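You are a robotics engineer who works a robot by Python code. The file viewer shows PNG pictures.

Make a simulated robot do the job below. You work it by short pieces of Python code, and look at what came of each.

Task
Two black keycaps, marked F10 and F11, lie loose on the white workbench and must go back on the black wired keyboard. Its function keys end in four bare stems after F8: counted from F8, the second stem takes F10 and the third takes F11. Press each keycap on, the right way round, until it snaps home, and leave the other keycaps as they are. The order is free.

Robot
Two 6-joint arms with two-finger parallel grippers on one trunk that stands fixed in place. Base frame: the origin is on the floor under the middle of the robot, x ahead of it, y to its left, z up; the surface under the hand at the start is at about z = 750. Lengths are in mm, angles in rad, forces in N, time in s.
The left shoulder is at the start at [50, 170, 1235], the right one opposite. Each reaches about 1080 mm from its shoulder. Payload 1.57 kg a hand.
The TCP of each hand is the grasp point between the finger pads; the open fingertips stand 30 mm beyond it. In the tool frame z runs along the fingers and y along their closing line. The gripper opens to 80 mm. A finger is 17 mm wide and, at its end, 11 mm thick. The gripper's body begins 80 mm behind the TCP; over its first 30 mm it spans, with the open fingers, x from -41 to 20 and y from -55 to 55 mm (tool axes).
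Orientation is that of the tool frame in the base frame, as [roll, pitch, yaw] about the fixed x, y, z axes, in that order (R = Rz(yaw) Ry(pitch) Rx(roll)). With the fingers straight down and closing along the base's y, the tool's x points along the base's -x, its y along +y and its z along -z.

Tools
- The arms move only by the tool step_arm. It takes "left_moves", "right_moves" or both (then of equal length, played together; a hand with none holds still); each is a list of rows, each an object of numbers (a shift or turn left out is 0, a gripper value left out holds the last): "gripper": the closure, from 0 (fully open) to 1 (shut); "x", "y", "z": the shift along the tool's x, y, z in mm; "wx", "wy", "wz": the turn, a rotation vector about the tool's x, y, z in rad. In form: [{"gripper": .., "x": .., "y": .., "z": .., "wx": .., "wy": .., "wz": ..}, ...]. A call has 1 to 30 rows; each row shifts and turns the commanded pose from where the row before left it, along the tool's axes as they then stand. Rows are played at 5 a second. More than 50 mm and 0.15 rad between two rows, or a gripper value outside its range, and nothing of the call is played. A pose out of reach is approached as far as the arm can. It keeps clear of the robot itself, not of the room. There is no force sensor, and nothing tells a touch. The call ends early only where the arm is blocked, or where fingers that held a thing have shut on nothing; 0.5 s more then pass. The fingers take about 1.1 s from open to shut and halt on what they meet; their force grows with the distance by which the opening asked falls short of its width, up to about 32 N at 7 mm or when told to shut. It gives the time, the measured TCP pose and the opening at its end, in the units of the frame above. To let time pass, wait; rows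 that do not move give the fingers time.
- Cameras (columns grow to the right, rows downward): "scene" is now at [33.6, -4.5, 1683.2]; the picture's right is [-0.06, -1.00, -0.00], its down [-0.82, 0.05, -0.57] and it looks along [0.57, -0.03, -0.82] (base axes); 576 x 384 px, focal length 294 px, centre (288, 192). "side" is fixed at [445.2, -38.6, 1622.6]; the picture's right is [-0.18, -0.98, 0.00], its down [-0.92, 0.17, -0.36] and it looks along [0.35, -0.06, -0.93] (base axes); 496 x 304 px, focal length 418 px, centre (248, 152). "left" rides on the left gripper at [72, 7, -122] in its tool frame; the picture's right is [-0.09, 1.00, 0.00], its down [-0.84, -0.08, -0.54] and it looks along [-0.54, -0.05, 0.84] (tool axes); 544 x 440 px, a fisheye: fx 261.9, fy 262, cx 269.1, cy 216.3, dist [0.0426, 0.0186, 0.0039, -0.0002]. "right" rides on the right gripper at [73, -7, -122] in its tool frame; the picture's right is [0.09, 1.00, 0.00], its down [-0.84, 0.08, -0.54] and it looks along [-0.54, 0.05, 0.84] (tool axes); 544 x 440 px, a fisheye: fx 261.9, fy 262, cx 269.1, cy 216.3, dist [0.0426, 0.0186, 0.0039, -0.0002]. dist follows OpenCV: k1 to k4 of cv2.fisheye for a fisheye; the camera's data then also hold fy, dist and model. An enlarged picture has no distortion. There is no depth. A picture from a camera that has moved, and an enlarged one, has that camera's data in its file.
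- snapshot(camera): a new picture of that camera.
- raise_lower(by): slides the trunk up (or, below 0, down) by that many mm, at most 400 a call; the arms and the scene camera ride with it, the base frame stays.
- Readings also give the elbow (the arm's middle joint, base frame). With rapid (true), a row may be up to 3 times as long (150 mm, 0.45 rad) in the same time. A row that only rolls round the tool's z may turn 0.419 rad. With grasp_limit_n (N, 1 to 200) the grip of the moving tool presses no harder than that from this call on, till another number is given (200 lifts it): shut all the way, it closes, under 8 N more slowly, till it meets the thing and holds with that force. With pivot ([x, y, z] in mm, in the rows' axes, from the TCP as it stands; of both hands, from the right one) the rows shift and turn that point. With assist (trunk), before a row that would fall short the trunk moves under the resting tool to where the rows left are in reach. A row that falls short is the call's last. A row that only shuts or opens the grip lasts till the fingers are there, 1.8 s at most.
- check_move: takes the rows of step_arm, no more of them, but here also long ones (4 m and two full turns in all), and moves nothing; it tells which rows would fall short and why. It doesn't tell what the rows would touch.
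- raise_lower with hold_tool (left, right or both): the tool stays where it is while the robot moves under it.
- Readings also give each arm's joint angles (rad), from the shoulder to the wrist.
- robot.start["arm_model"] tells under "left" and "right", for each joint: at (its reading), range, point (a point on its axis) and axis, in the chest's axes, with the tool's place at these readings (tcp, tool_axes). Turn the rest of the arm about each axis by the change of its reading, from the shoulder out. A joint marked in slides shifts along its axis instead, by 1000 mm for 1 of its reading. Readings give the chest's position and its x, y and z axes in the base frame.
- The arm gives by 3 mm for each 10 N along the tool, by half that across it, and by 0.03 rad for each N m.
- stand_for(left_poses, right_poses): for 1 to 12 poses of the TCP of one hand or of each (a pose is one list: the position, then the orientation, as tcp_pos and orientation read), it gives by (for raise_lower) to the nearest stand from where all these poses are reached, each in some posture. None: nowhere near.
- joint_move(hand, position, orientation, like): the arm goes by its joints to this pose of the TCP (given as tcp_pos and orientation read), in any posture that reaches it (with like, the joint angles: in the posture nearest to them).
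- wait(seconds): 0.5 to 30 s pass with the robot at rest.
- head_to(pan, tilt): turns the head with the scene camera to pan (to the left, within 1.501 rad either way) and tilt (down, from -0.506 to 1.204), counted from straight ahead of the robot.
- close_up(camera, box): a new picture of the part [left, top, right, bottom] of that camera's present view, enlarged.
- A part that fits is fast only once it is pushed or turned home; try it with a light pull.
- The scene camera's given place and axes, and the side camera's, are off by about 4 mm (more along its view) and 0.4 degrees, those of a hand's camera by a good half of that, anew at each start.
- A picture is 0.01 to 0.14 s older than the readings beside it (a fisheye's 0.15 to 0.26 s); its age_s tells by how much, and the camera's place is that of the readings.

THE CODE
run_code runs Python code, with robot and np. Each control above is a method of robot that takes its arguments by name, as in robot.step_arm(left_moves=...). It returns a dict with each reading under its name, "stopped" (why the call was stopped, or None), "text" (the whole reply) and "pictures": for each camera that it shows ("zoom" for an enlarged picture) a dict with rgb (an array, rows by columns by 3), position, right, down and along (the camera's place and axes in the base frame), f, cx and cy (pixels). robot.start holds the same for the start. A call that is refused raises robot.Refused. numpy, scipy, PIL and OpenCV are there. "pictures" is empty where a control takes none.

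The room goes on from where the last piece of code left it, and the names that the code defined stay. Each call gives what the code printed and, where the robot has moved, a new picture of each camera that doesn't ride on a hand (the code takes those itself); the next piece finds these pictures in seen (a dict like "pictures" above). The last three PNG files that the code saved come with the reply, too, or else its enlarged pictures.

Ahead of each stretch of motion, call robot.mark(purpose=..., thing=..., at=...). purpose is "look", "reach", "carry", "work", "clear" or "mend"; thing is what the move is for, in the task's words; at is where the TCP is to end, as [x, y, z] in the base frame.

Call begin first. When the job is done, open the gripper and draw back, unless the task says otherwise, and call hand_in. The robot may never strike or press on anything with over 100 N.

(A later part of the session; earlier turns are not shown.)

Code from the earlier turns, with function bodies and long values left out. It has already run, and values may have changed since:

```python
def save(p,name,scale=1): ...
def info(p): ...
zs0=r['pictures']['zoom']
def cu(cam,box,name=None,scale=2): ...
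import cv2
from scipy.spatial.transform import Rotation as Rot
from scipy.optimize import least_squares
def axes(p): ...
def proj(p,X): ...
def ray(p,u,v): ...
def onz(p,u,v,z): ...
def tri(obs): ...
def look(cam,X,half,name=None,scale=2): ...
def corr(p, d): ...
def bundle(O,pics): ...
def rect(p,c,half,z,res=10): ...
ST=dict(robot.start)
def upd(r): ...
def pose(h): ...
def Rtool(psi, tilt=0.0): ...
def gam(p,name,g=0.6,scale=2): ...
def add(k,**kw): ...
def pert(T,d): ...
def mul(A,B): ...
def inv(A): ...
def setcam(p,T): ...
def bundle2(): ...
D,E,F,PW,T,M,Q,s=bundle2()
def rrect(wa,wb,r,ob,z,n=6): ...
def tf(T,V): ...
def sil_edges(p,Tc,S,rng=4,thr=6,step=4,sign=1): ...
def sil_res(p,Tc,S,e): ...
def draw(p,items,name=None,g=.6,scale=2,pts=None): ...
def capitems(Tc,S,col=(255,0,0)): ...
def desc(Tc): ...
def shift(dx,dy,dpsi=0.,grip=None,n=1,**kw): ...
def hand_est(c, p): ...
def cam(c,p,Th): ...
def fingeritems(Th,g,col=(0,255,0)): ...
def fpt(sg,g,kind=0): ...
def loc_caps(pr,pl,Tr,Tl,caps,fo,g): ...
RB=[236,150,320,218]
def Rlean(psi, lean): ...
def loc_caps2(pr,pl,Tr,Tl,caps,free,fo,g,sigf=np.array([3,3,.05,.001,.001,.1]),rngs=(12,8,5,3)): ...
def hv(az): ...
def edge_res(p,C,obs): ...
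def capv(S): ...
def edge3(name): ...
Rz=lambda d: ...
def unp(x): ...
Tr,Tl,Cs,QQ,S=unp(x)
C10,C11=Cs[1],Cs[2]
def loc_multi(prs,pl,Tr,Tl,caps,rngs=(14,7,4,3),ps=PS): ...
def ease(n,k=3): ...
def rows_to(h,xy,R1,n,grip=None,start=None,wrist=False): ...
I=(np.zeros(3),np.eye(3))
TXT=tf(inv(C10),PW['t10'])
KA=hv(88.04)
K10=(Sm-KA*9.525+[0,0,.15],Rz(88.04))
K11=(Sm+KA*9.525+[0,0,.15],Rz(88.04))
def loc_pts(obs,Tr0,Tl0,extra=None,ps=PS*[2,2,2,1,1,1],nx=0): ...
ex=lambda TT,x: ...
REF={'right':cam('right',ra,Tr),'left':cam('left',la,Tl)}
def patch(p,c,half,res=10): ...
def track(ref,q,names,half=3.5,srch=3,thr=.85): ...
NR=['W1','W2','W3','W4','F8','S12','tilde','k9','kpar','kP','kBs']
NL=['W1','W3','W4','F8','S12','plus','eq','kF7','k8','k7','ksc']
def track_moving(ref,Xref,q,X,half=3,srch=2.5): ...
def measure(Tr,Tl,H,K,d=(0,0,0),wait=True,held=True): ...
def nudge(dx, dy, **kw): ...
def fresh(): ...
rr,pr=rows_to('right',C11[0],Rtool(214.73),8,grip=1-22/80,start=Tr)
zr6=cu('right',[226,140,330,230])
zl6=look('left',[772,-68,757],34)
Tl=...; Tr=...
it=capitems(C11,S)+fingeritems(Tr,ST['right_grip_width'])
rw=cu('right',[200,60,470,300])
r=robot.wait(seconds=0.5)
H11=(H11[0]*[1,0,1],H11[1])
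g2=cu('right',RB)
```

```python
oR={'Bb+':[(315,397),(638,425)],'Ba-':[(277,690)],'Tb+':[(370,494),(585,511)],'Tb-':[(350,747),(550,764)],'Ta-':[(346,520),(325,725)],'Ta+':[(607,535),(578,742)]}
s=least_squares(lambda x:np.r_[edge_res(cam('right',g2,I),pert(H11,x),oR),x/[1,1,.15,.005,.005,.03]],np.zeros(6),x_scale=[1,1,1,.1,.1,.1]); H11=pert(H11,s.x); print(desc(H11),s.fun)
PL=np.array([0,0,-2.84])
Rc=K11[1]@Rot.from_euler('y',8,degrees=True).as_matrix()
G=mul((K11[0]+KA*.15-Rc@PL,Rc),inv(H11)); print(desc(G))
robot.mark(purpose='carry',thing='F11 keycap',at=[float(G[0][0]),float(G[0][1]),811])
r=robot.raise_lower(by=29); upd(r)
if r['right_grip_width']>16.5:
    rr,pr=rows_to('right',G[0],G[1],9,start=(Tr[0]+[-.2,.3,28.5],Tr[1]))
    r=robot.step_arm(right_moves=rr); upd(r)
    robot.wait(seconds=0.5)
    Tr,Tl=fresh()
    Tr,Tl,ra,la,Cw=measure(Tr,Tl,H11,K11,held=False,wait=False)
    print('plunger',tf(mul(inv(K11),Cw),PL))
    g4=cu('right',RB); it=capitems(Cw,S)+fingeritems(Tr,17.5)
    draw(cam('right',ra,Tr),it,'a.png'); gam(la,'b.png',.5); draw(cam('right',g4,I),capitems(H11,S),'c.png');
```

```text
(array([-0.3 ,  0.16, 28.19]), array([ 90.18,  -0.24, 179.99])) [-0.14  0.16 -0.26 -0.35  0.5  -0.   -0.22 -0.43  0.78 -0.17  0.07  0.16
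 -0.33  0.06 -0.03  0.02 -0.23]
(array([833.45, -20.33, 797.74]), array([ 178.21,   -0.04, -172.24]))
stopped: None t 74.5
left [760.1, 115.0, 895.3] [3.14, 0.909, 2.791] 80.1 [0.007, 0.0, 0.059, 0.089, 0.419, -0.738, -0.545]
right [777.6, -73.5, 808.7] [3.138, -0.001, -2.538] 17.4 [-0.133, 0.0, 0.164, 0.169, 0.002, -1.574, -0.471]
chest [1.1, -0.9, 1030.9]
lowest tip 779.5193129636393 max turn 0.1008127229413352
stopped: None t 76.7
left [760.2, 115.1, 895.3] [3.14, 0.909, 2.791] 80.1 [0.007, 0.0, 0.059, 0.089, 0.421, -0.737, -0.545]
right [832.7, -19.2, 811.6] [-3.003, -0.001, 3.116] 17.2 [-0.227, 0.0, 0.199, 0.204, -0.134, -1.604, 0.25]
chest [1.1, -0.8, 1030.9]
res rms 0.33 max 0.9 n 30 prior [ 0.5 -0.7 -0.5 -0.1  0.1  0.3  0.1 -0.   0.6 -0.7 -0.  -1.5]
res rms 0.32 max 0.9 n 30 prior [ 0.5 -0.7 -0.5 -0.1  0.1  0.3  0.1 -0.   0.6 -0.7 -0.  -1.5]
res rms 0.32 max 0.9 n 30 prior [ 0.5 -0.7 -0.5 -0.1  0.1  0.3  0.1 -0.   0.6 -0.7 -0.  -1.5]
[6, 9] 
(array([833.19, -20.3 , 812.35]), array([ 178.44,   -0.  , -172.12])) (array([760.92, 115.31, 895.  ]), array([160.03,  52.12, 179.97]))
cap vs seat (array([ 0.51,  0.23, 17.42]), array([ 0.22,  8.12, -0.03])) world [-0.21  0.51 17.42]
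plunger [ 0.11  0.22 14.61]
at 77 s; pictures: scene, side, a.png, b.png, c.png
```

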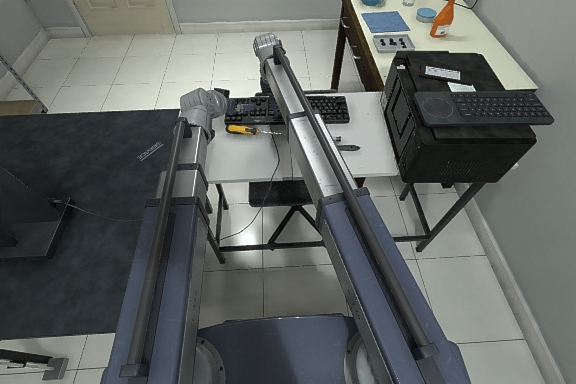

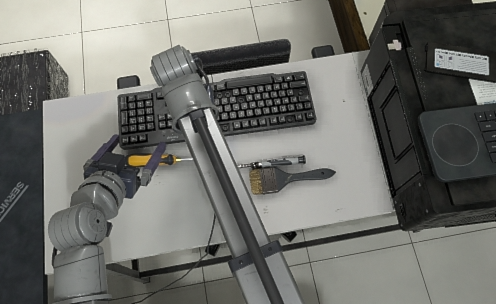

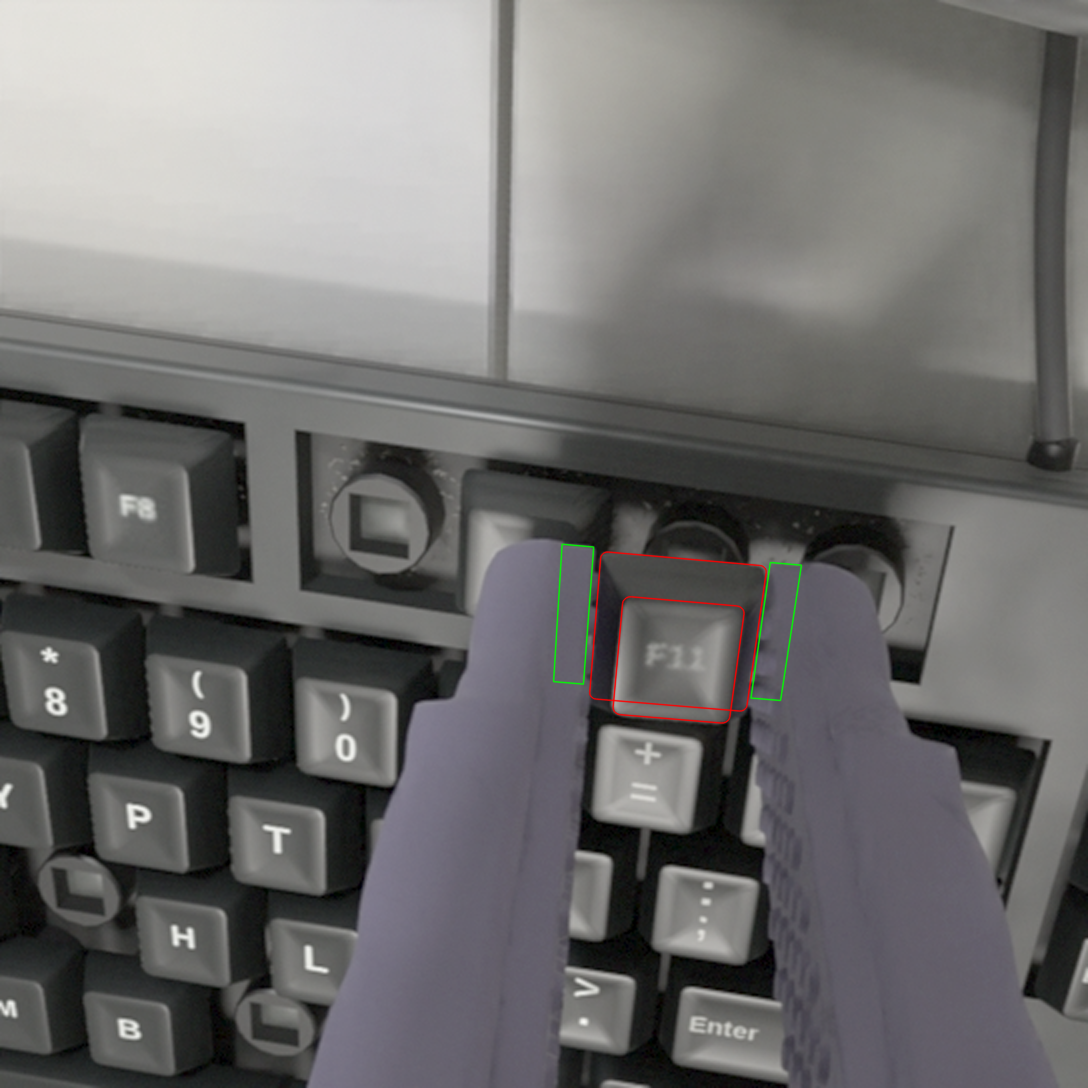

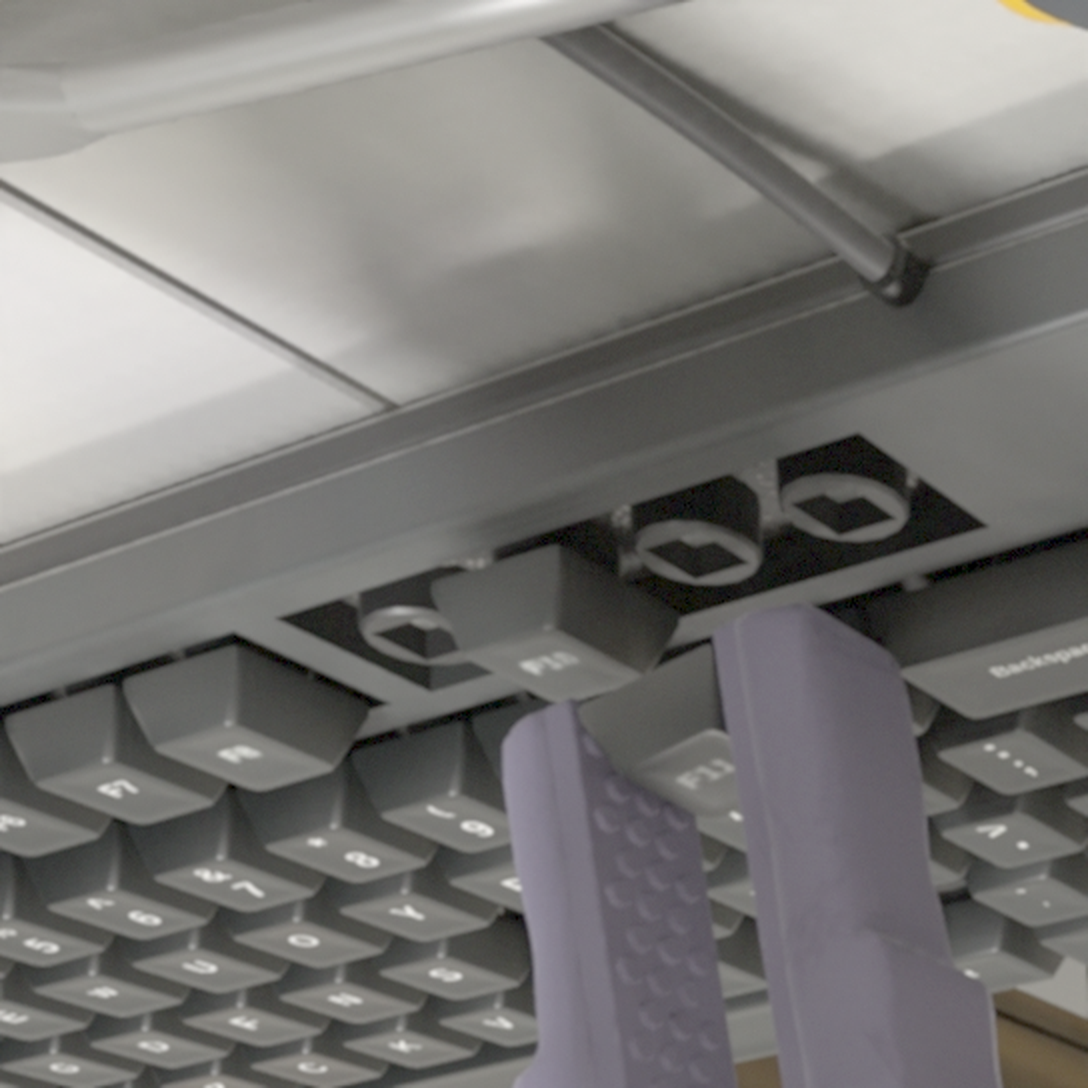

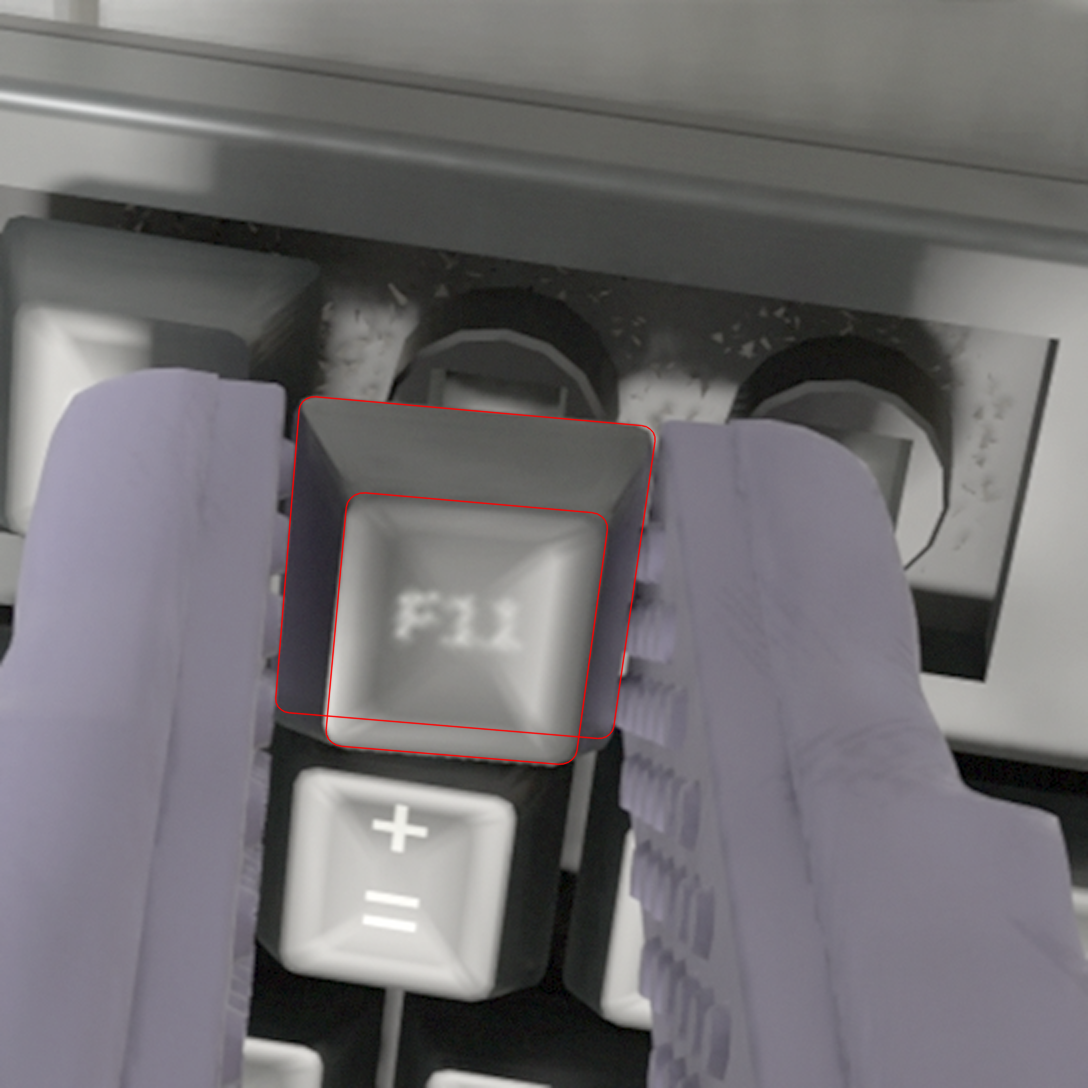

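```python
obs=[('right',ra,dict(track(REF['right'],cam('right',ra,Tr),['k9','kpar','kP']),W1=(295,430),W2=(300,592),W3=(954,526),W4=(921,685),F8=(138,508),plus=(647,753),eq=(644,793),S9=(380,526))),
('right',g4,{'W3':(1059,339),'W4':(985,683),'plus':(400,828),'eq':(391,912),'H11-+':(431,367),'H11++':(568,387),'H12++':(911,438)}),
('left',la,track(REF['left'],cam('left',la,Tl),NL))]
ex=lambda TT,x:np.r_[edge_res(cam('left',la,TT['left']),mul(TT['right'],H11),{'txt':[(705,773)],'Bb+':[(580,708),(705,645)]}),proj(cam('left',la,TT['left']),tf(TT['right'],fpt(1,17.5)))[0]-np.array([713,634])/2,proj(cam('left',la,TT['left']),tf(TT['right'],fpt(-1,17.5)))[0]-np.array([572,698])/2]/.8
Tr,Tl,s=loc_pts(obs,(Tr[0],hand_est('right',ra)[1]),Tl,ex); print(s.fun[-8:]); Cw=mul(Tr,H11)
print(desc(Tr),'plunger',tf(mul(inv(K11),Cw),PL))
REF0=dict(REF); REF['right']=cam('right',ra,Tr)
for n,uv in dict(k0=(345,747),kT=(277,840),kEn=(724,1028),ksc2=(705,910)).items(): PW[n]=onz(REF['right'],uv[0]/2,uv[1]/2,774.65)
NR0=NR; NR=['W1','W2','W3','W4','F8','S9','plus','eq','k9','k0','kT','ksc2','kEn']
NL=['W1','W3','W4','F8','kF7','k8','k7','ksc']
CT=dict(ref=cam('left',la,Tl),X=tf(Cw,TXT))
robot.mark(purpose='carry',thing='F11 keycap',at=[833.4,-20.3,803])
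dz=-9.0; r=robot.raise_lower(by=dz); upd(r)
Tr,Tl,ra,la,Cw=measure(Tr,Tl,H11,K11,(0,0,dz)); print('plunger',tf(mul(inv(K11),Cw),PL))
it=capitems(Cw,S)+fingeritems(Tr,17.5)
draw(cam('right',ra,Tr),it,'a.png'); draw(cam('left',la,Tl),it,'b.png',g=.5);
```

```text
res rms 0.95 max 2.7 n 62 prior [-0.   0.   0.1  0.3  0.3  0.3  0.  -0.  -0.1 -0.4  0.  -0.3]
[ 0.82  0.83 -0.55  1.96 -0.15 -2.07 -1.89  0.04]
(array([833.2 , -20.32, 812.19]), array([ 178.44,   -0.02, -172.09])) plunger [ 0.07  0.22 14.46]
stopped: None t 78.0
left [761.3, 114.9, 886.2] [3.142, 0.909, 2.791] 80.1 [0.007, 0.0, 0.059, 0.089, 0.419, -0.737, -0.543]
right [833.0, -20.8, 803.0] [-3.003, -0.001, 3.114] 17.2 [-0.225, 0.0, 0.199, 0.204, -0.133, -1.606, 0.25]
chest [0.9, -0.1, 1020.8]
res rms 0.37 max 1.4 n 40 prior [-0.1  0.2  0.  -0.1  0.   0.3 -0.1  0.5  0.1 -0.3  0.1  0.4]
res rms 0.36 max 1.5 n 42 prior [-0.1  0.2  0.  -0.1  0.   0.3 -0.1  0.5  0.1 -0.3  0.2  0.3]
res rms 0.36 max 1.5 n 42 prior [-0.1  0.2  0.  -0.1  0.   0.3 -0.1  0.5  0.1 -0.3  0.2  0.3]
[12, 8] 0.99719286
(array([833.31, -20.1 , 803.14]), array([ 178.4 ,   -0.01, -172.12])) (array([761.13, 115.81, 886.03]), array([ 159.99,   52.12, -179.99]))
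cap vs seat (array([0.71, 0.11, 8.21]), array([ 0.19,  8.12, -0.03])) world [-0.09  0.72  8.21]
plunger [0.31 0.11 5.4 ]
at 79 s; pictures: scene, side, a.png, b.png
```

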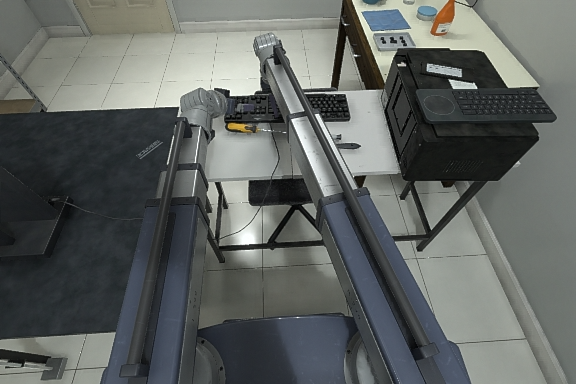

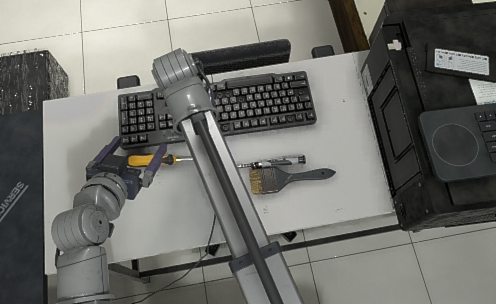

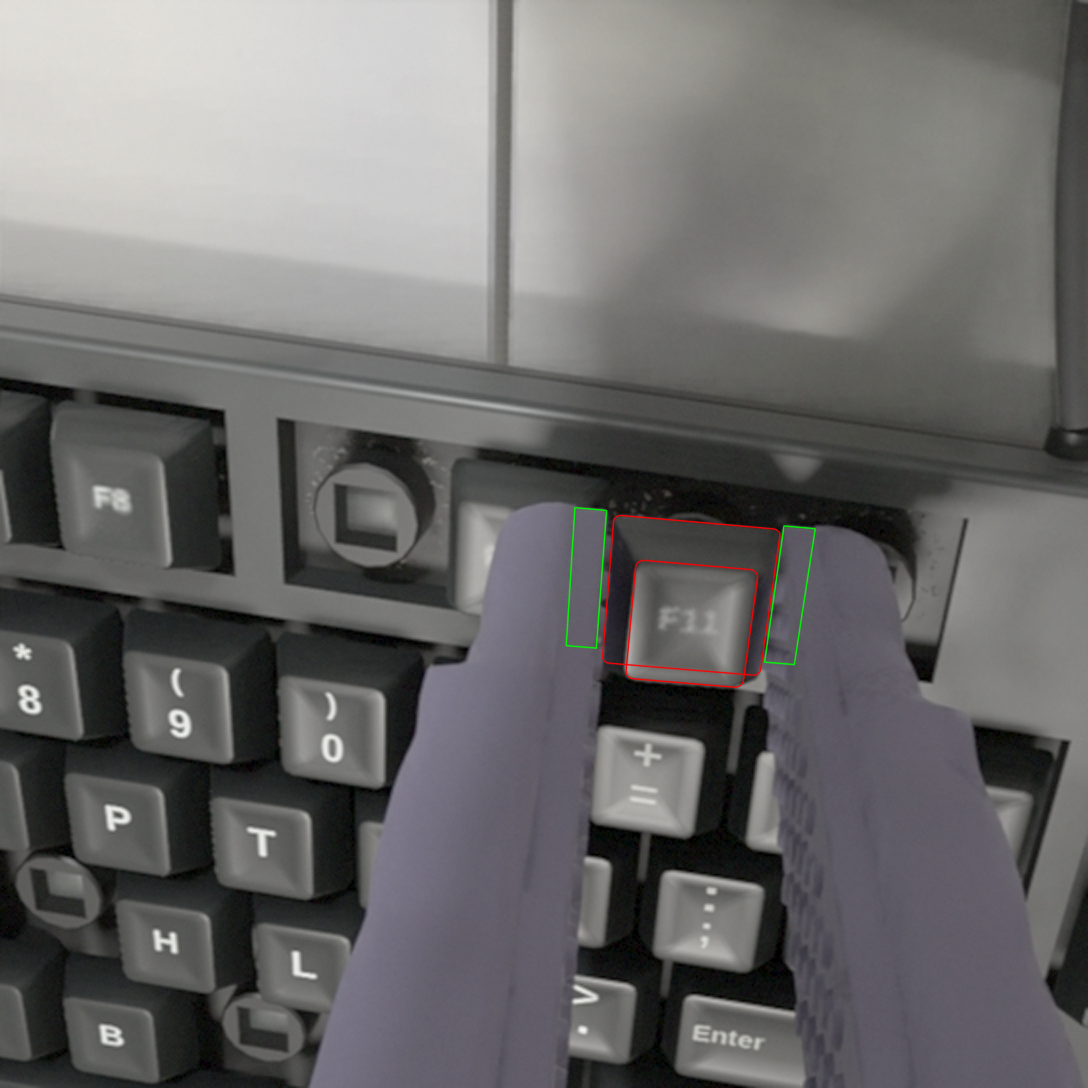

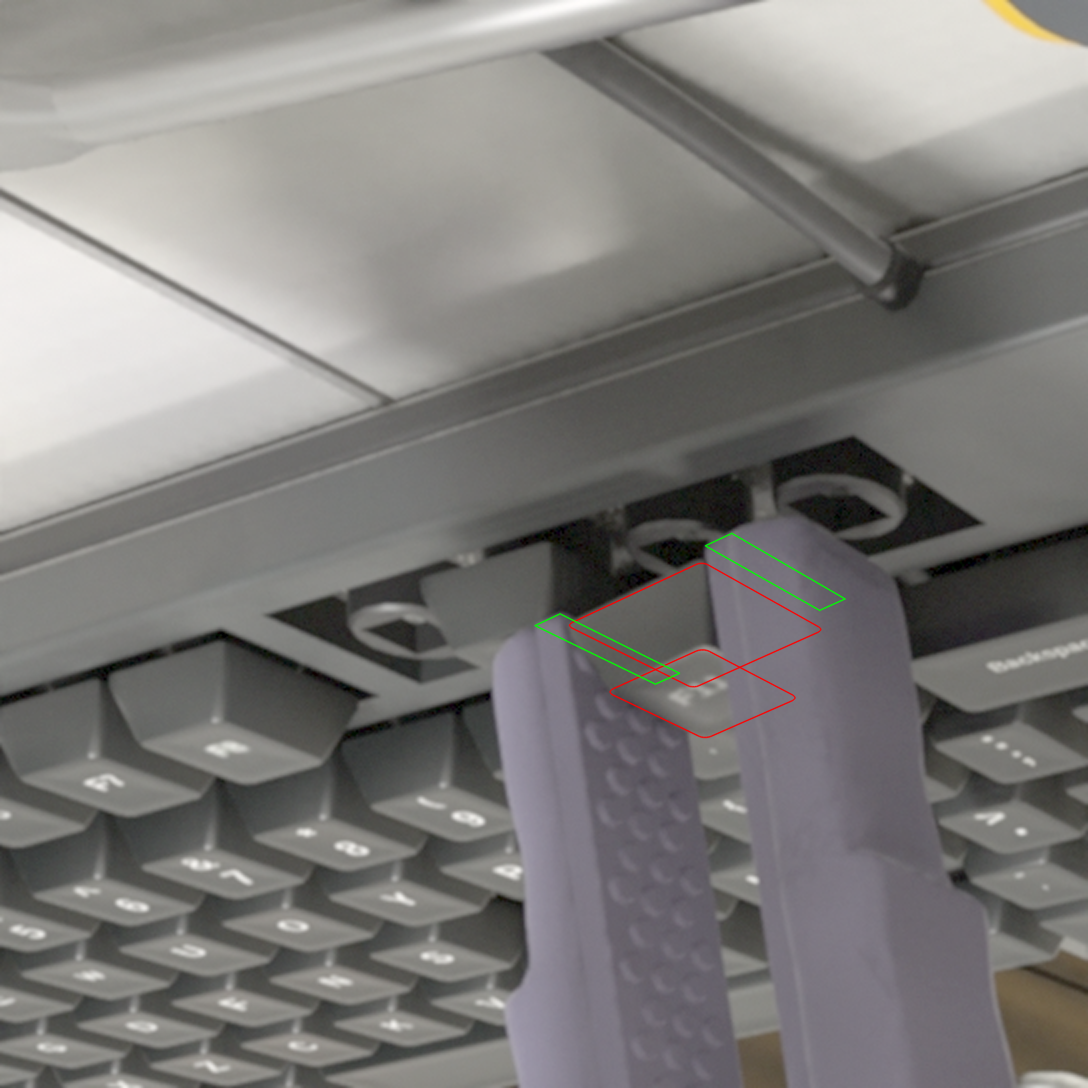

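```python
robot.mark(purpose='carry',thing='F11 keycap',at=[833.4,-20.3,800.1])
dz=-3.0; r=robot.raise_lower(by=dz); upd(r)
Tr,Tl,ra,la,Cw=measure(Tr,Tl,H11,K11,(0,0,dz)); print('plunger',tf(mul(inv(K11),Cw),PL),'low heel when open',tf(Tr,np.array([0,21.6,30]))[2]-766.83)
it=capitems(Cw,S)+fingeritems(Tr,17.5)
g4=cu('right',RB)
draw(cam('right',g4,Tr),it,'a.png'); draw(cam('left',la,Tl),it,'b.png',g=.5);
```

```text
stopped: None t 79.5
left [761.1, 115.4, 882.2] [3.14, 0.909, 2.791] 80.1 [0.007, 0.0, 0.059, 0.089, 0.419, -0.737, -0.545]
right [833.0, -20.2, 799.3] [-3.003, -0.003, 3.114] 17.2 [-0.225, 0.0, 0.199, 0.204, -0.133, -1.606, 0.25]
chest [0.2, 0.4, 1018.7]
res rms 0.27 max 0.9 n 38 prior [-0.1  0.5 -0.4 -0.3 -0.   0.6 -0.1  0.8 -0.4  0.1  0.2  0.2]
res rms 0.28 max 1.0 n 40 prior [-0.1  0.5 -0.3 -0.1 -0.   0.8 -0.1  0.7 -0.4 -0.1  0.2  0.2]
res rms 0.27 max 1.0 n 40 prior [-0.1  0.5 -0.3 -0.1 -0.1  0.7 -0.1  0.7 -0.4 -0.1  0.2  0.2]
[11, 8] 0.9960796
(array([833.48, -19.51, 800.42]), array([ 178.42,   -0.04, -172.11])) (array([761.09, 116.76, 883.44]), array([159.94,  52.13, 179.93]))
cap vs seat (array([ 1.3 , -0.02,  5.5 ]), array([0.2 , 8.13, 0.  ])) world [0.06 1.3  5.5 ]
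plunger [ 0.9  -0.02  2.69] low heel when open 0.910573013708813
at 80 s; pictures: scene, side, a.png, b.png
```

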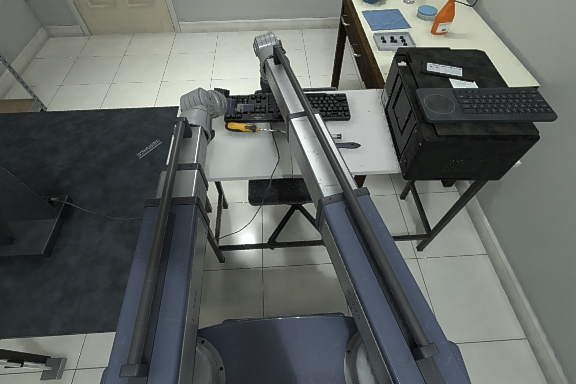

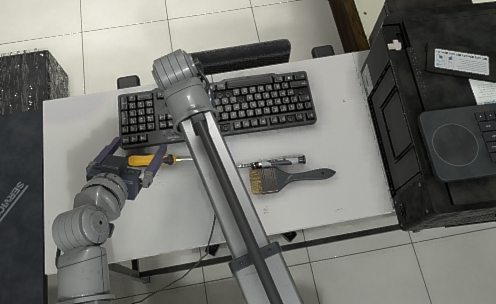

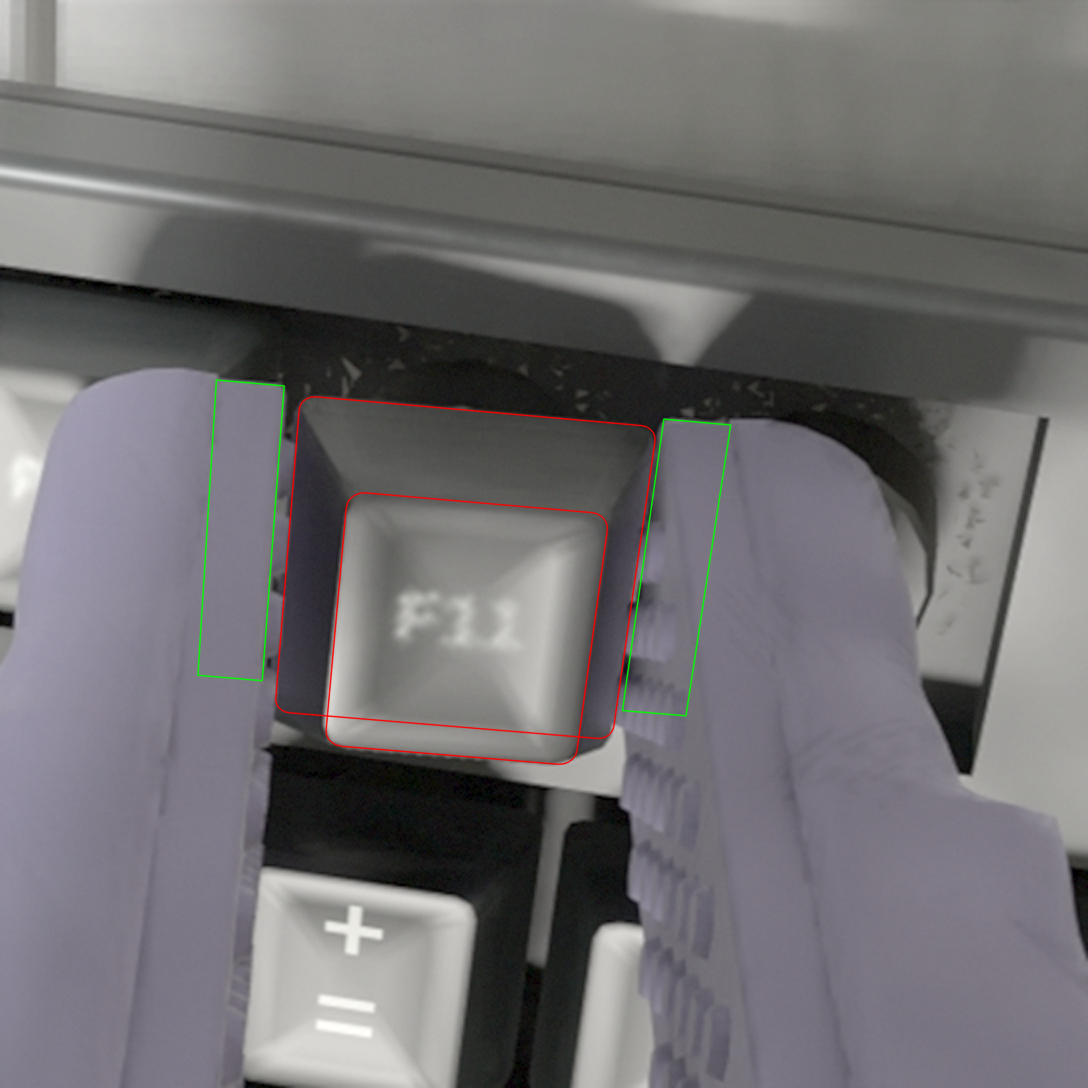

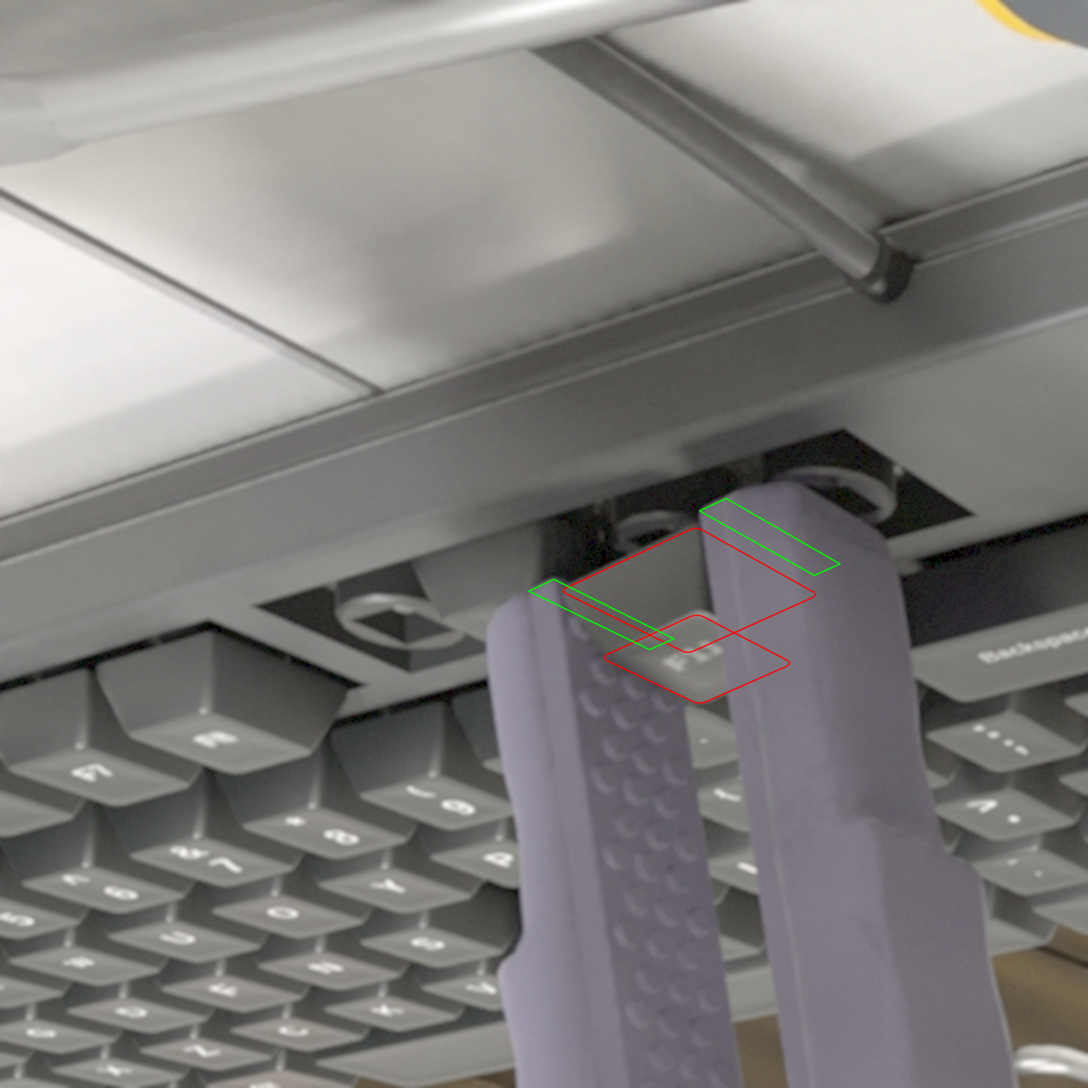

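```python
robot.mark(purpose='carry',thing='F11 keycap',at=[833.4,-20.5,800.4])
r=shift(0,-1.1)
Tr,Tl,ra,la,Cw=measure(Tr,Tl,H11,K11,(0,-.8,0)); print('plunger',tf(mul(inv(K11),Cw),PL),'low heel when open',tf(Tr,np.array([0,21.6,30]))[2]-766.83)
draw(cam('left',la,Tl),capitems(Cw,S),'b.png',g=.5,scale=1);
```

```text
stopped: None t 80.5
left [761.1, 115.5, 882.3] [3.14, 0.909, 2.791] 80.1 [0.007, 0.0, 0.059, 0.089, 0.419, -0.737, -0.545]
right [832.6, -20.7, 799.4] [-3.006, -0.001, 3.115] 17.2 [-0.225, 0.0, 0.199, 0.204, -0.133, -1.604, 0.25]
chest [0.2, 0.4, 1018.8]
res rms 0.24 max 0.8 n 38 prior [ 0.4  0.5 -0.1 -0.1  0.   0.2  0.   0.3 -0.1  0.1  0.3  0.5]
res rms 0.26 max 0.9 n 40 prior [ 0.3  0.5  0.   0.  -0.1  0.2  0.   0.3 -0.1  0.   0.3  0.5]
res rms 0.25 max 0.9 n 40 prior [ 0.3  0.5 -0.   0.  -0.1  0.2  0.   0.3 -0.1  0.   0.3  0.5]
[11, 8] 0.9968925
(array([833.08, -19.75, 800.35]), array([ 178.4 ,    0.02, -172.2 ])) (array([761.11, 117.18, 883.49]), array([159.9 ,  52.12, 179.91]))
cap vs seat (array([1.09, 0.34, 5.42]), array([ 0.18,  8.04, -0.06])) world [-0.31  1.1   5.42]
plunger [0.69 0.34 2.61] low heel when open 0.8634307602492299
at 81 s; pictures: scene, side, b.png
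```

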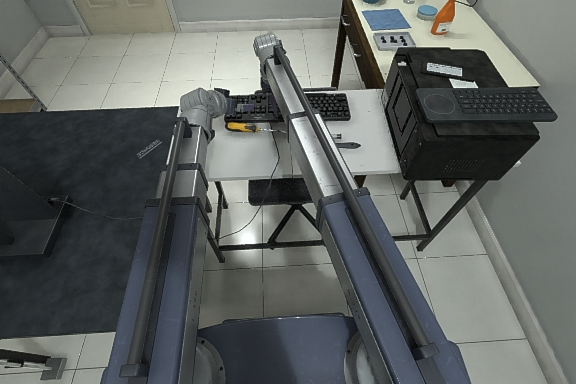

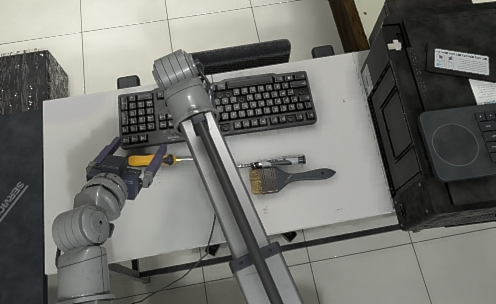

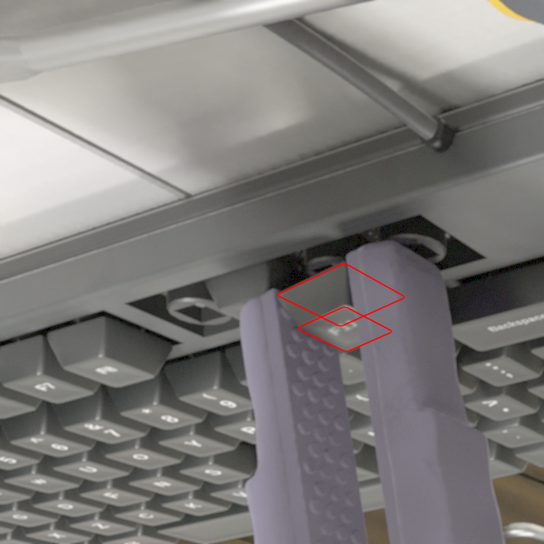

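```python
robot.mark(purpose='carry',thing='F11 keycap',at=[833.4,-20.5,800.4])
r=shift(0.25,-0.9)
Tr,Tl,ra,la,Cw=measure(Tr,Tl,H11,K11,(0.2,-.7,0)); print('plunger',tf(mul(inv(K11),Cw),PL),'low heel when open',tf(Tr,np.array([0,21.6,30]))[2]-766.83)
draw(cam('left',la,Tl),capitems(Cw,S),'b.png',g=.5,scale=1);
```

```text
stopped: None t 81.5
left [761.0, 115.5, 882.3] [3.14, 0.909, 2.791] 80.1 [0.007, 0.0, 0.059, 0.089, 0.419, -0.737, -0.545]
right [833.3, -23.1, 800.6] [-3.006, -0.003, 3.115] 17.2 [-0.223, 0.0, 0.199, 0.204, -0.131, -1.604, 0.248]
chest [0.2, 0.4, 1018.8]
res rms 0.35 max 0.8 n 38 prior [ 0.2  0.1 -0.  -0.5 -0.   2.5  0.1  0.8 -0.3  0.3  0.3  1.1]
res rms 0.37 max 1.1 n 40 prior [ 0.2  0.1 -0.  -0.3  0.1  3.1  0.1  0.8 -0.3  0.1  0.2  1. ]
res rms 0.34 max 0.9 n 40 prior [ 0.2  0.1 -0.  -0.4  0.1  3.   0.1  0.8 -0.3  0.2  0.3  1. ]
[11, 8] 0.9971786
(array([833.03, -20.29, 800.35]), array([ 178.31,    0.01, -172.14])) (array([761.11, 118.19, 883.6 ]), array([159.85,  52.13, 179.88]))
cap vs seat (array([0.52, 0.38, 5.43]), array([ 0.09,  8.1 , -0.05])) world [-0.37  0.54  5.43]
plunger [0.12 0.38 2.61] low heel when open 0.8501102802489413
at 82 s; pictures: scene, side, b.png
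```

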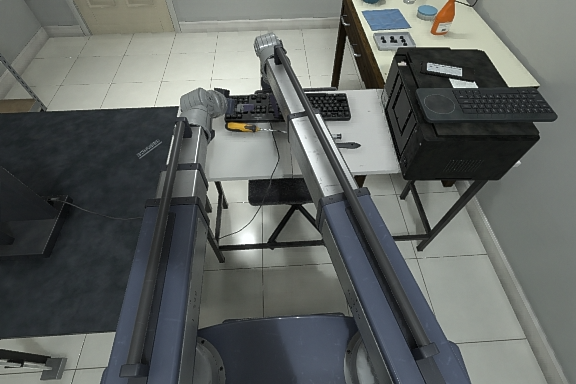

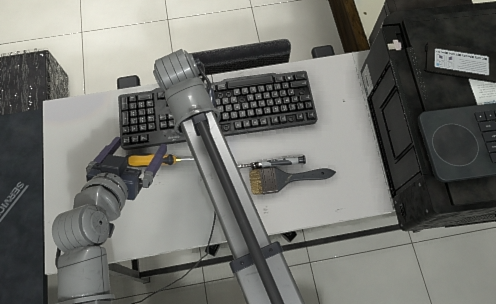

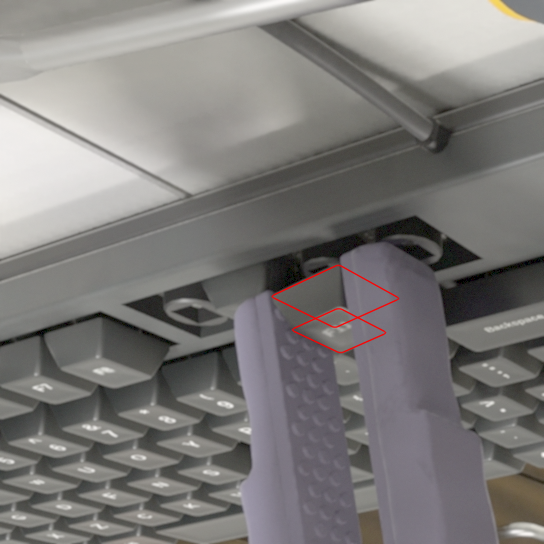

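```python
def kbshift():
    z=cu('side',[110,60,330,205]); q0=corr(zs0,D['side']); q1=corr(z,D['side']); out=[]
    for c in([880,-200,774],[890,-130,774],[880,130,774],[715,-150,760]):
        c=np.array(c,float); a=patch(q0,c,18,4); b=patch(q1,c,24,4); m=cv2.matchTemplate(b,a,cv2.TM_CCOEFF_NORMED); i,j=np.unravel_index(m.argmax(),m.shape)
        print(c,np.array([i,j])/4-6,round(float(m.max()),2))
    return z
z=kbshift()
l4=look('left',[833,-36,770],24); g4=cu('right',[215,140,330,233])
it=capitems(K10,S)+capitems(Cw,S)+fingeritems(Tr,17.5)
draw(cam('left',l4,Tl),it,'a.png',g=.5); draw(cam('right',g4,Tr),it,'b.png',g=.5);
```

```text
[ 880. -200.  774.] [ 0.25 -1.75] 0.97
[ 890. -130.  774.] [ 0.  -1.5] 0.96
[880. 130. 774.] [-0.75 -1.5 ] 0.95
[ 715. -150.  760.] [0. 0.] 1.0
at 82 s; pictures: a.png, b.png
```

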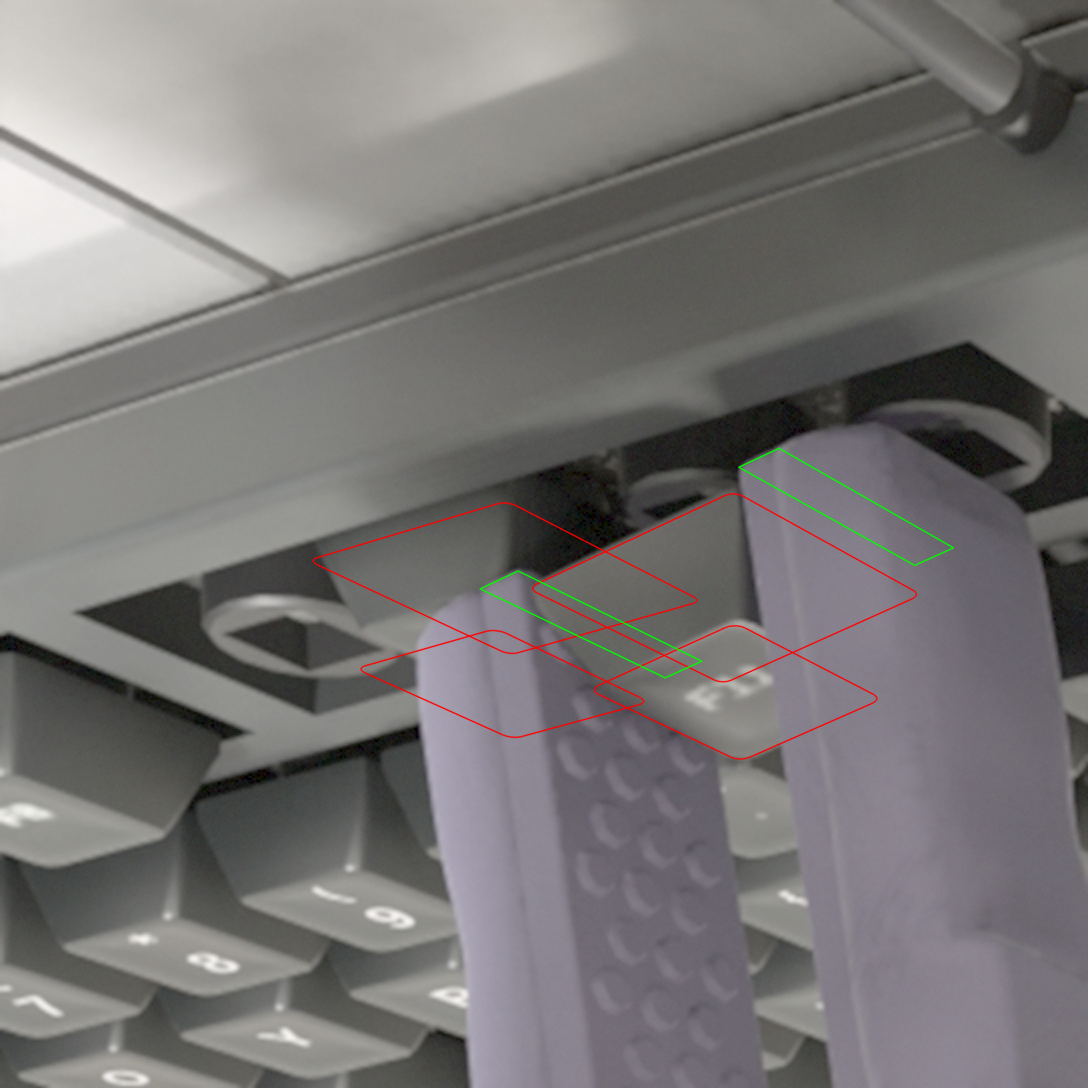

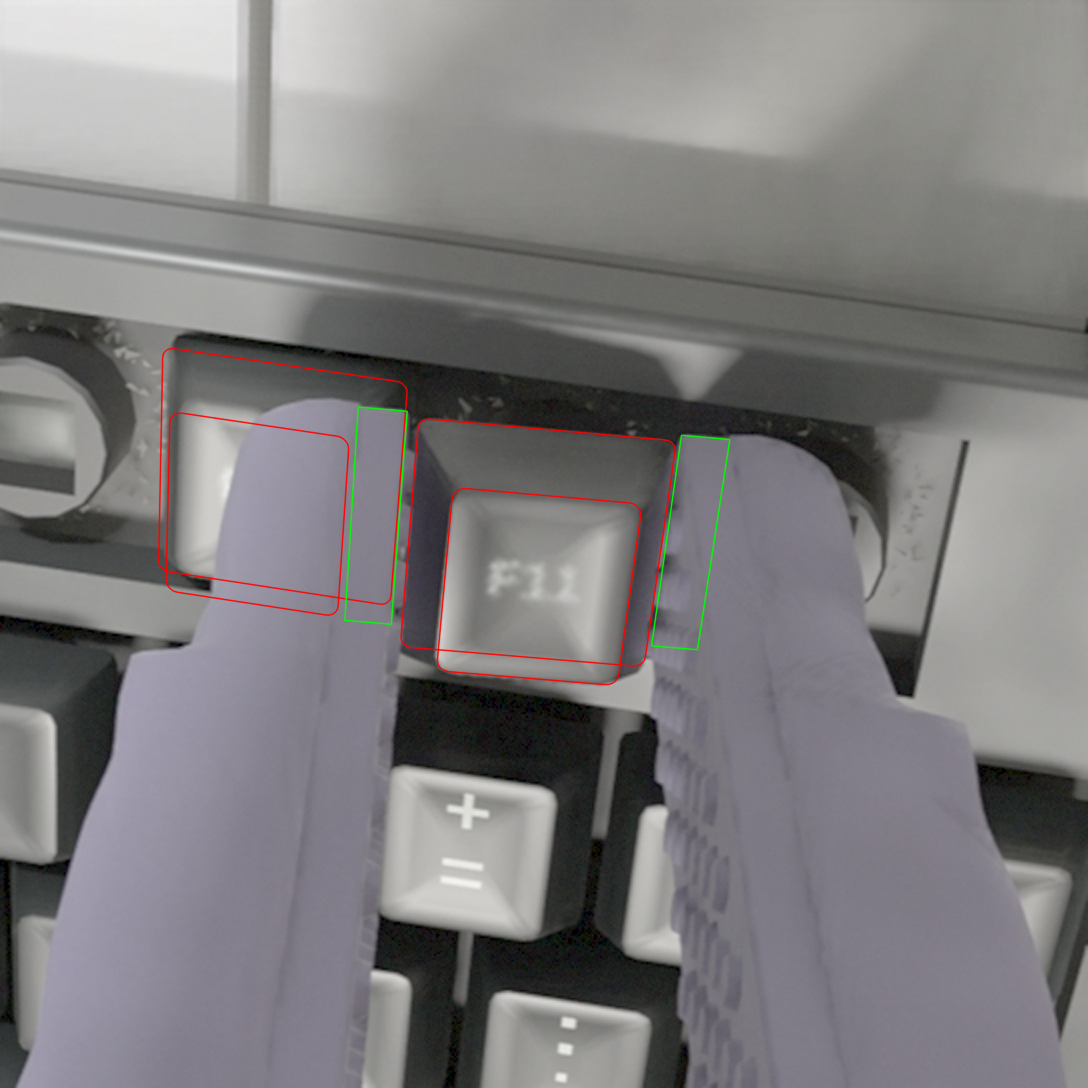

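```python
robot.mark(purpose='clear',thing='F11 keycap',at=[833.2,-22.3,800.4])
r=robot.step_arm(right_moves=[{'gripper':1-21/80}]); upd(r)
Tr,Tl,ra,la,Cw=measure(Tr,Tl,H11,K11,held=False)
l4=look('left',[833,-30,770],24); g4=cu('right',[215,140,330,233])
it=capitems(K11,S)
draw(cam('left',l4,Tl),it,'a.png',g=.5); draw(cam('right',g4,Tr),it,'b.png',g=.5);
```

```text
stopped: None t 83.0
left [761.0, 115.5, 882.3] [3.14, 0.909, 2.791] 80.1 [0.007, 0.0, 0.059, 0.089, 0.419, -0.737, -0.545]
right [833.7, -23.5, 800.6] [-3.004, -0.002, 3.115] 21.0 [-0.222, 0.0, 0.199, 0.204, -0.133, -1.606, 0.248]
chest [0.2, 0.4, 1018.8]
res rms 0.38 max 0.9 n 38 prior [-0.  -0.   0.1 -0.5 -0.   2.8  0.   0.4 -0.1  0.4  0.4  1.3]
res rms 0.38 max 0.9 n 38 prior [-0.  -0.   0.1 -0.5 -0.   2.8  0.   0.4 -0.1  0.4  0.4  1.3]
res rms 0.38 max 0.9 n 38 prior [-0.  -0.   0.1 -0.5 -0.   2.8 -0.   0.4 -0.1  0.4  0.4  1.3]
[11, 8] 
(array([833.07, -20.36, 800.26]), array([ 178.32,    0.  , -172.15])) (array([761.16, 118.68, 883.69]), array([159.81,  52.12, 179.86]))
cap vs seat (array([0.46, 0.35, 5.34]), array([ 0.1 ,  8.09, -0.04])) world [-0.33  0.47  5.34]
at 84 s; pictures: scene, side, a.png, b.png
```

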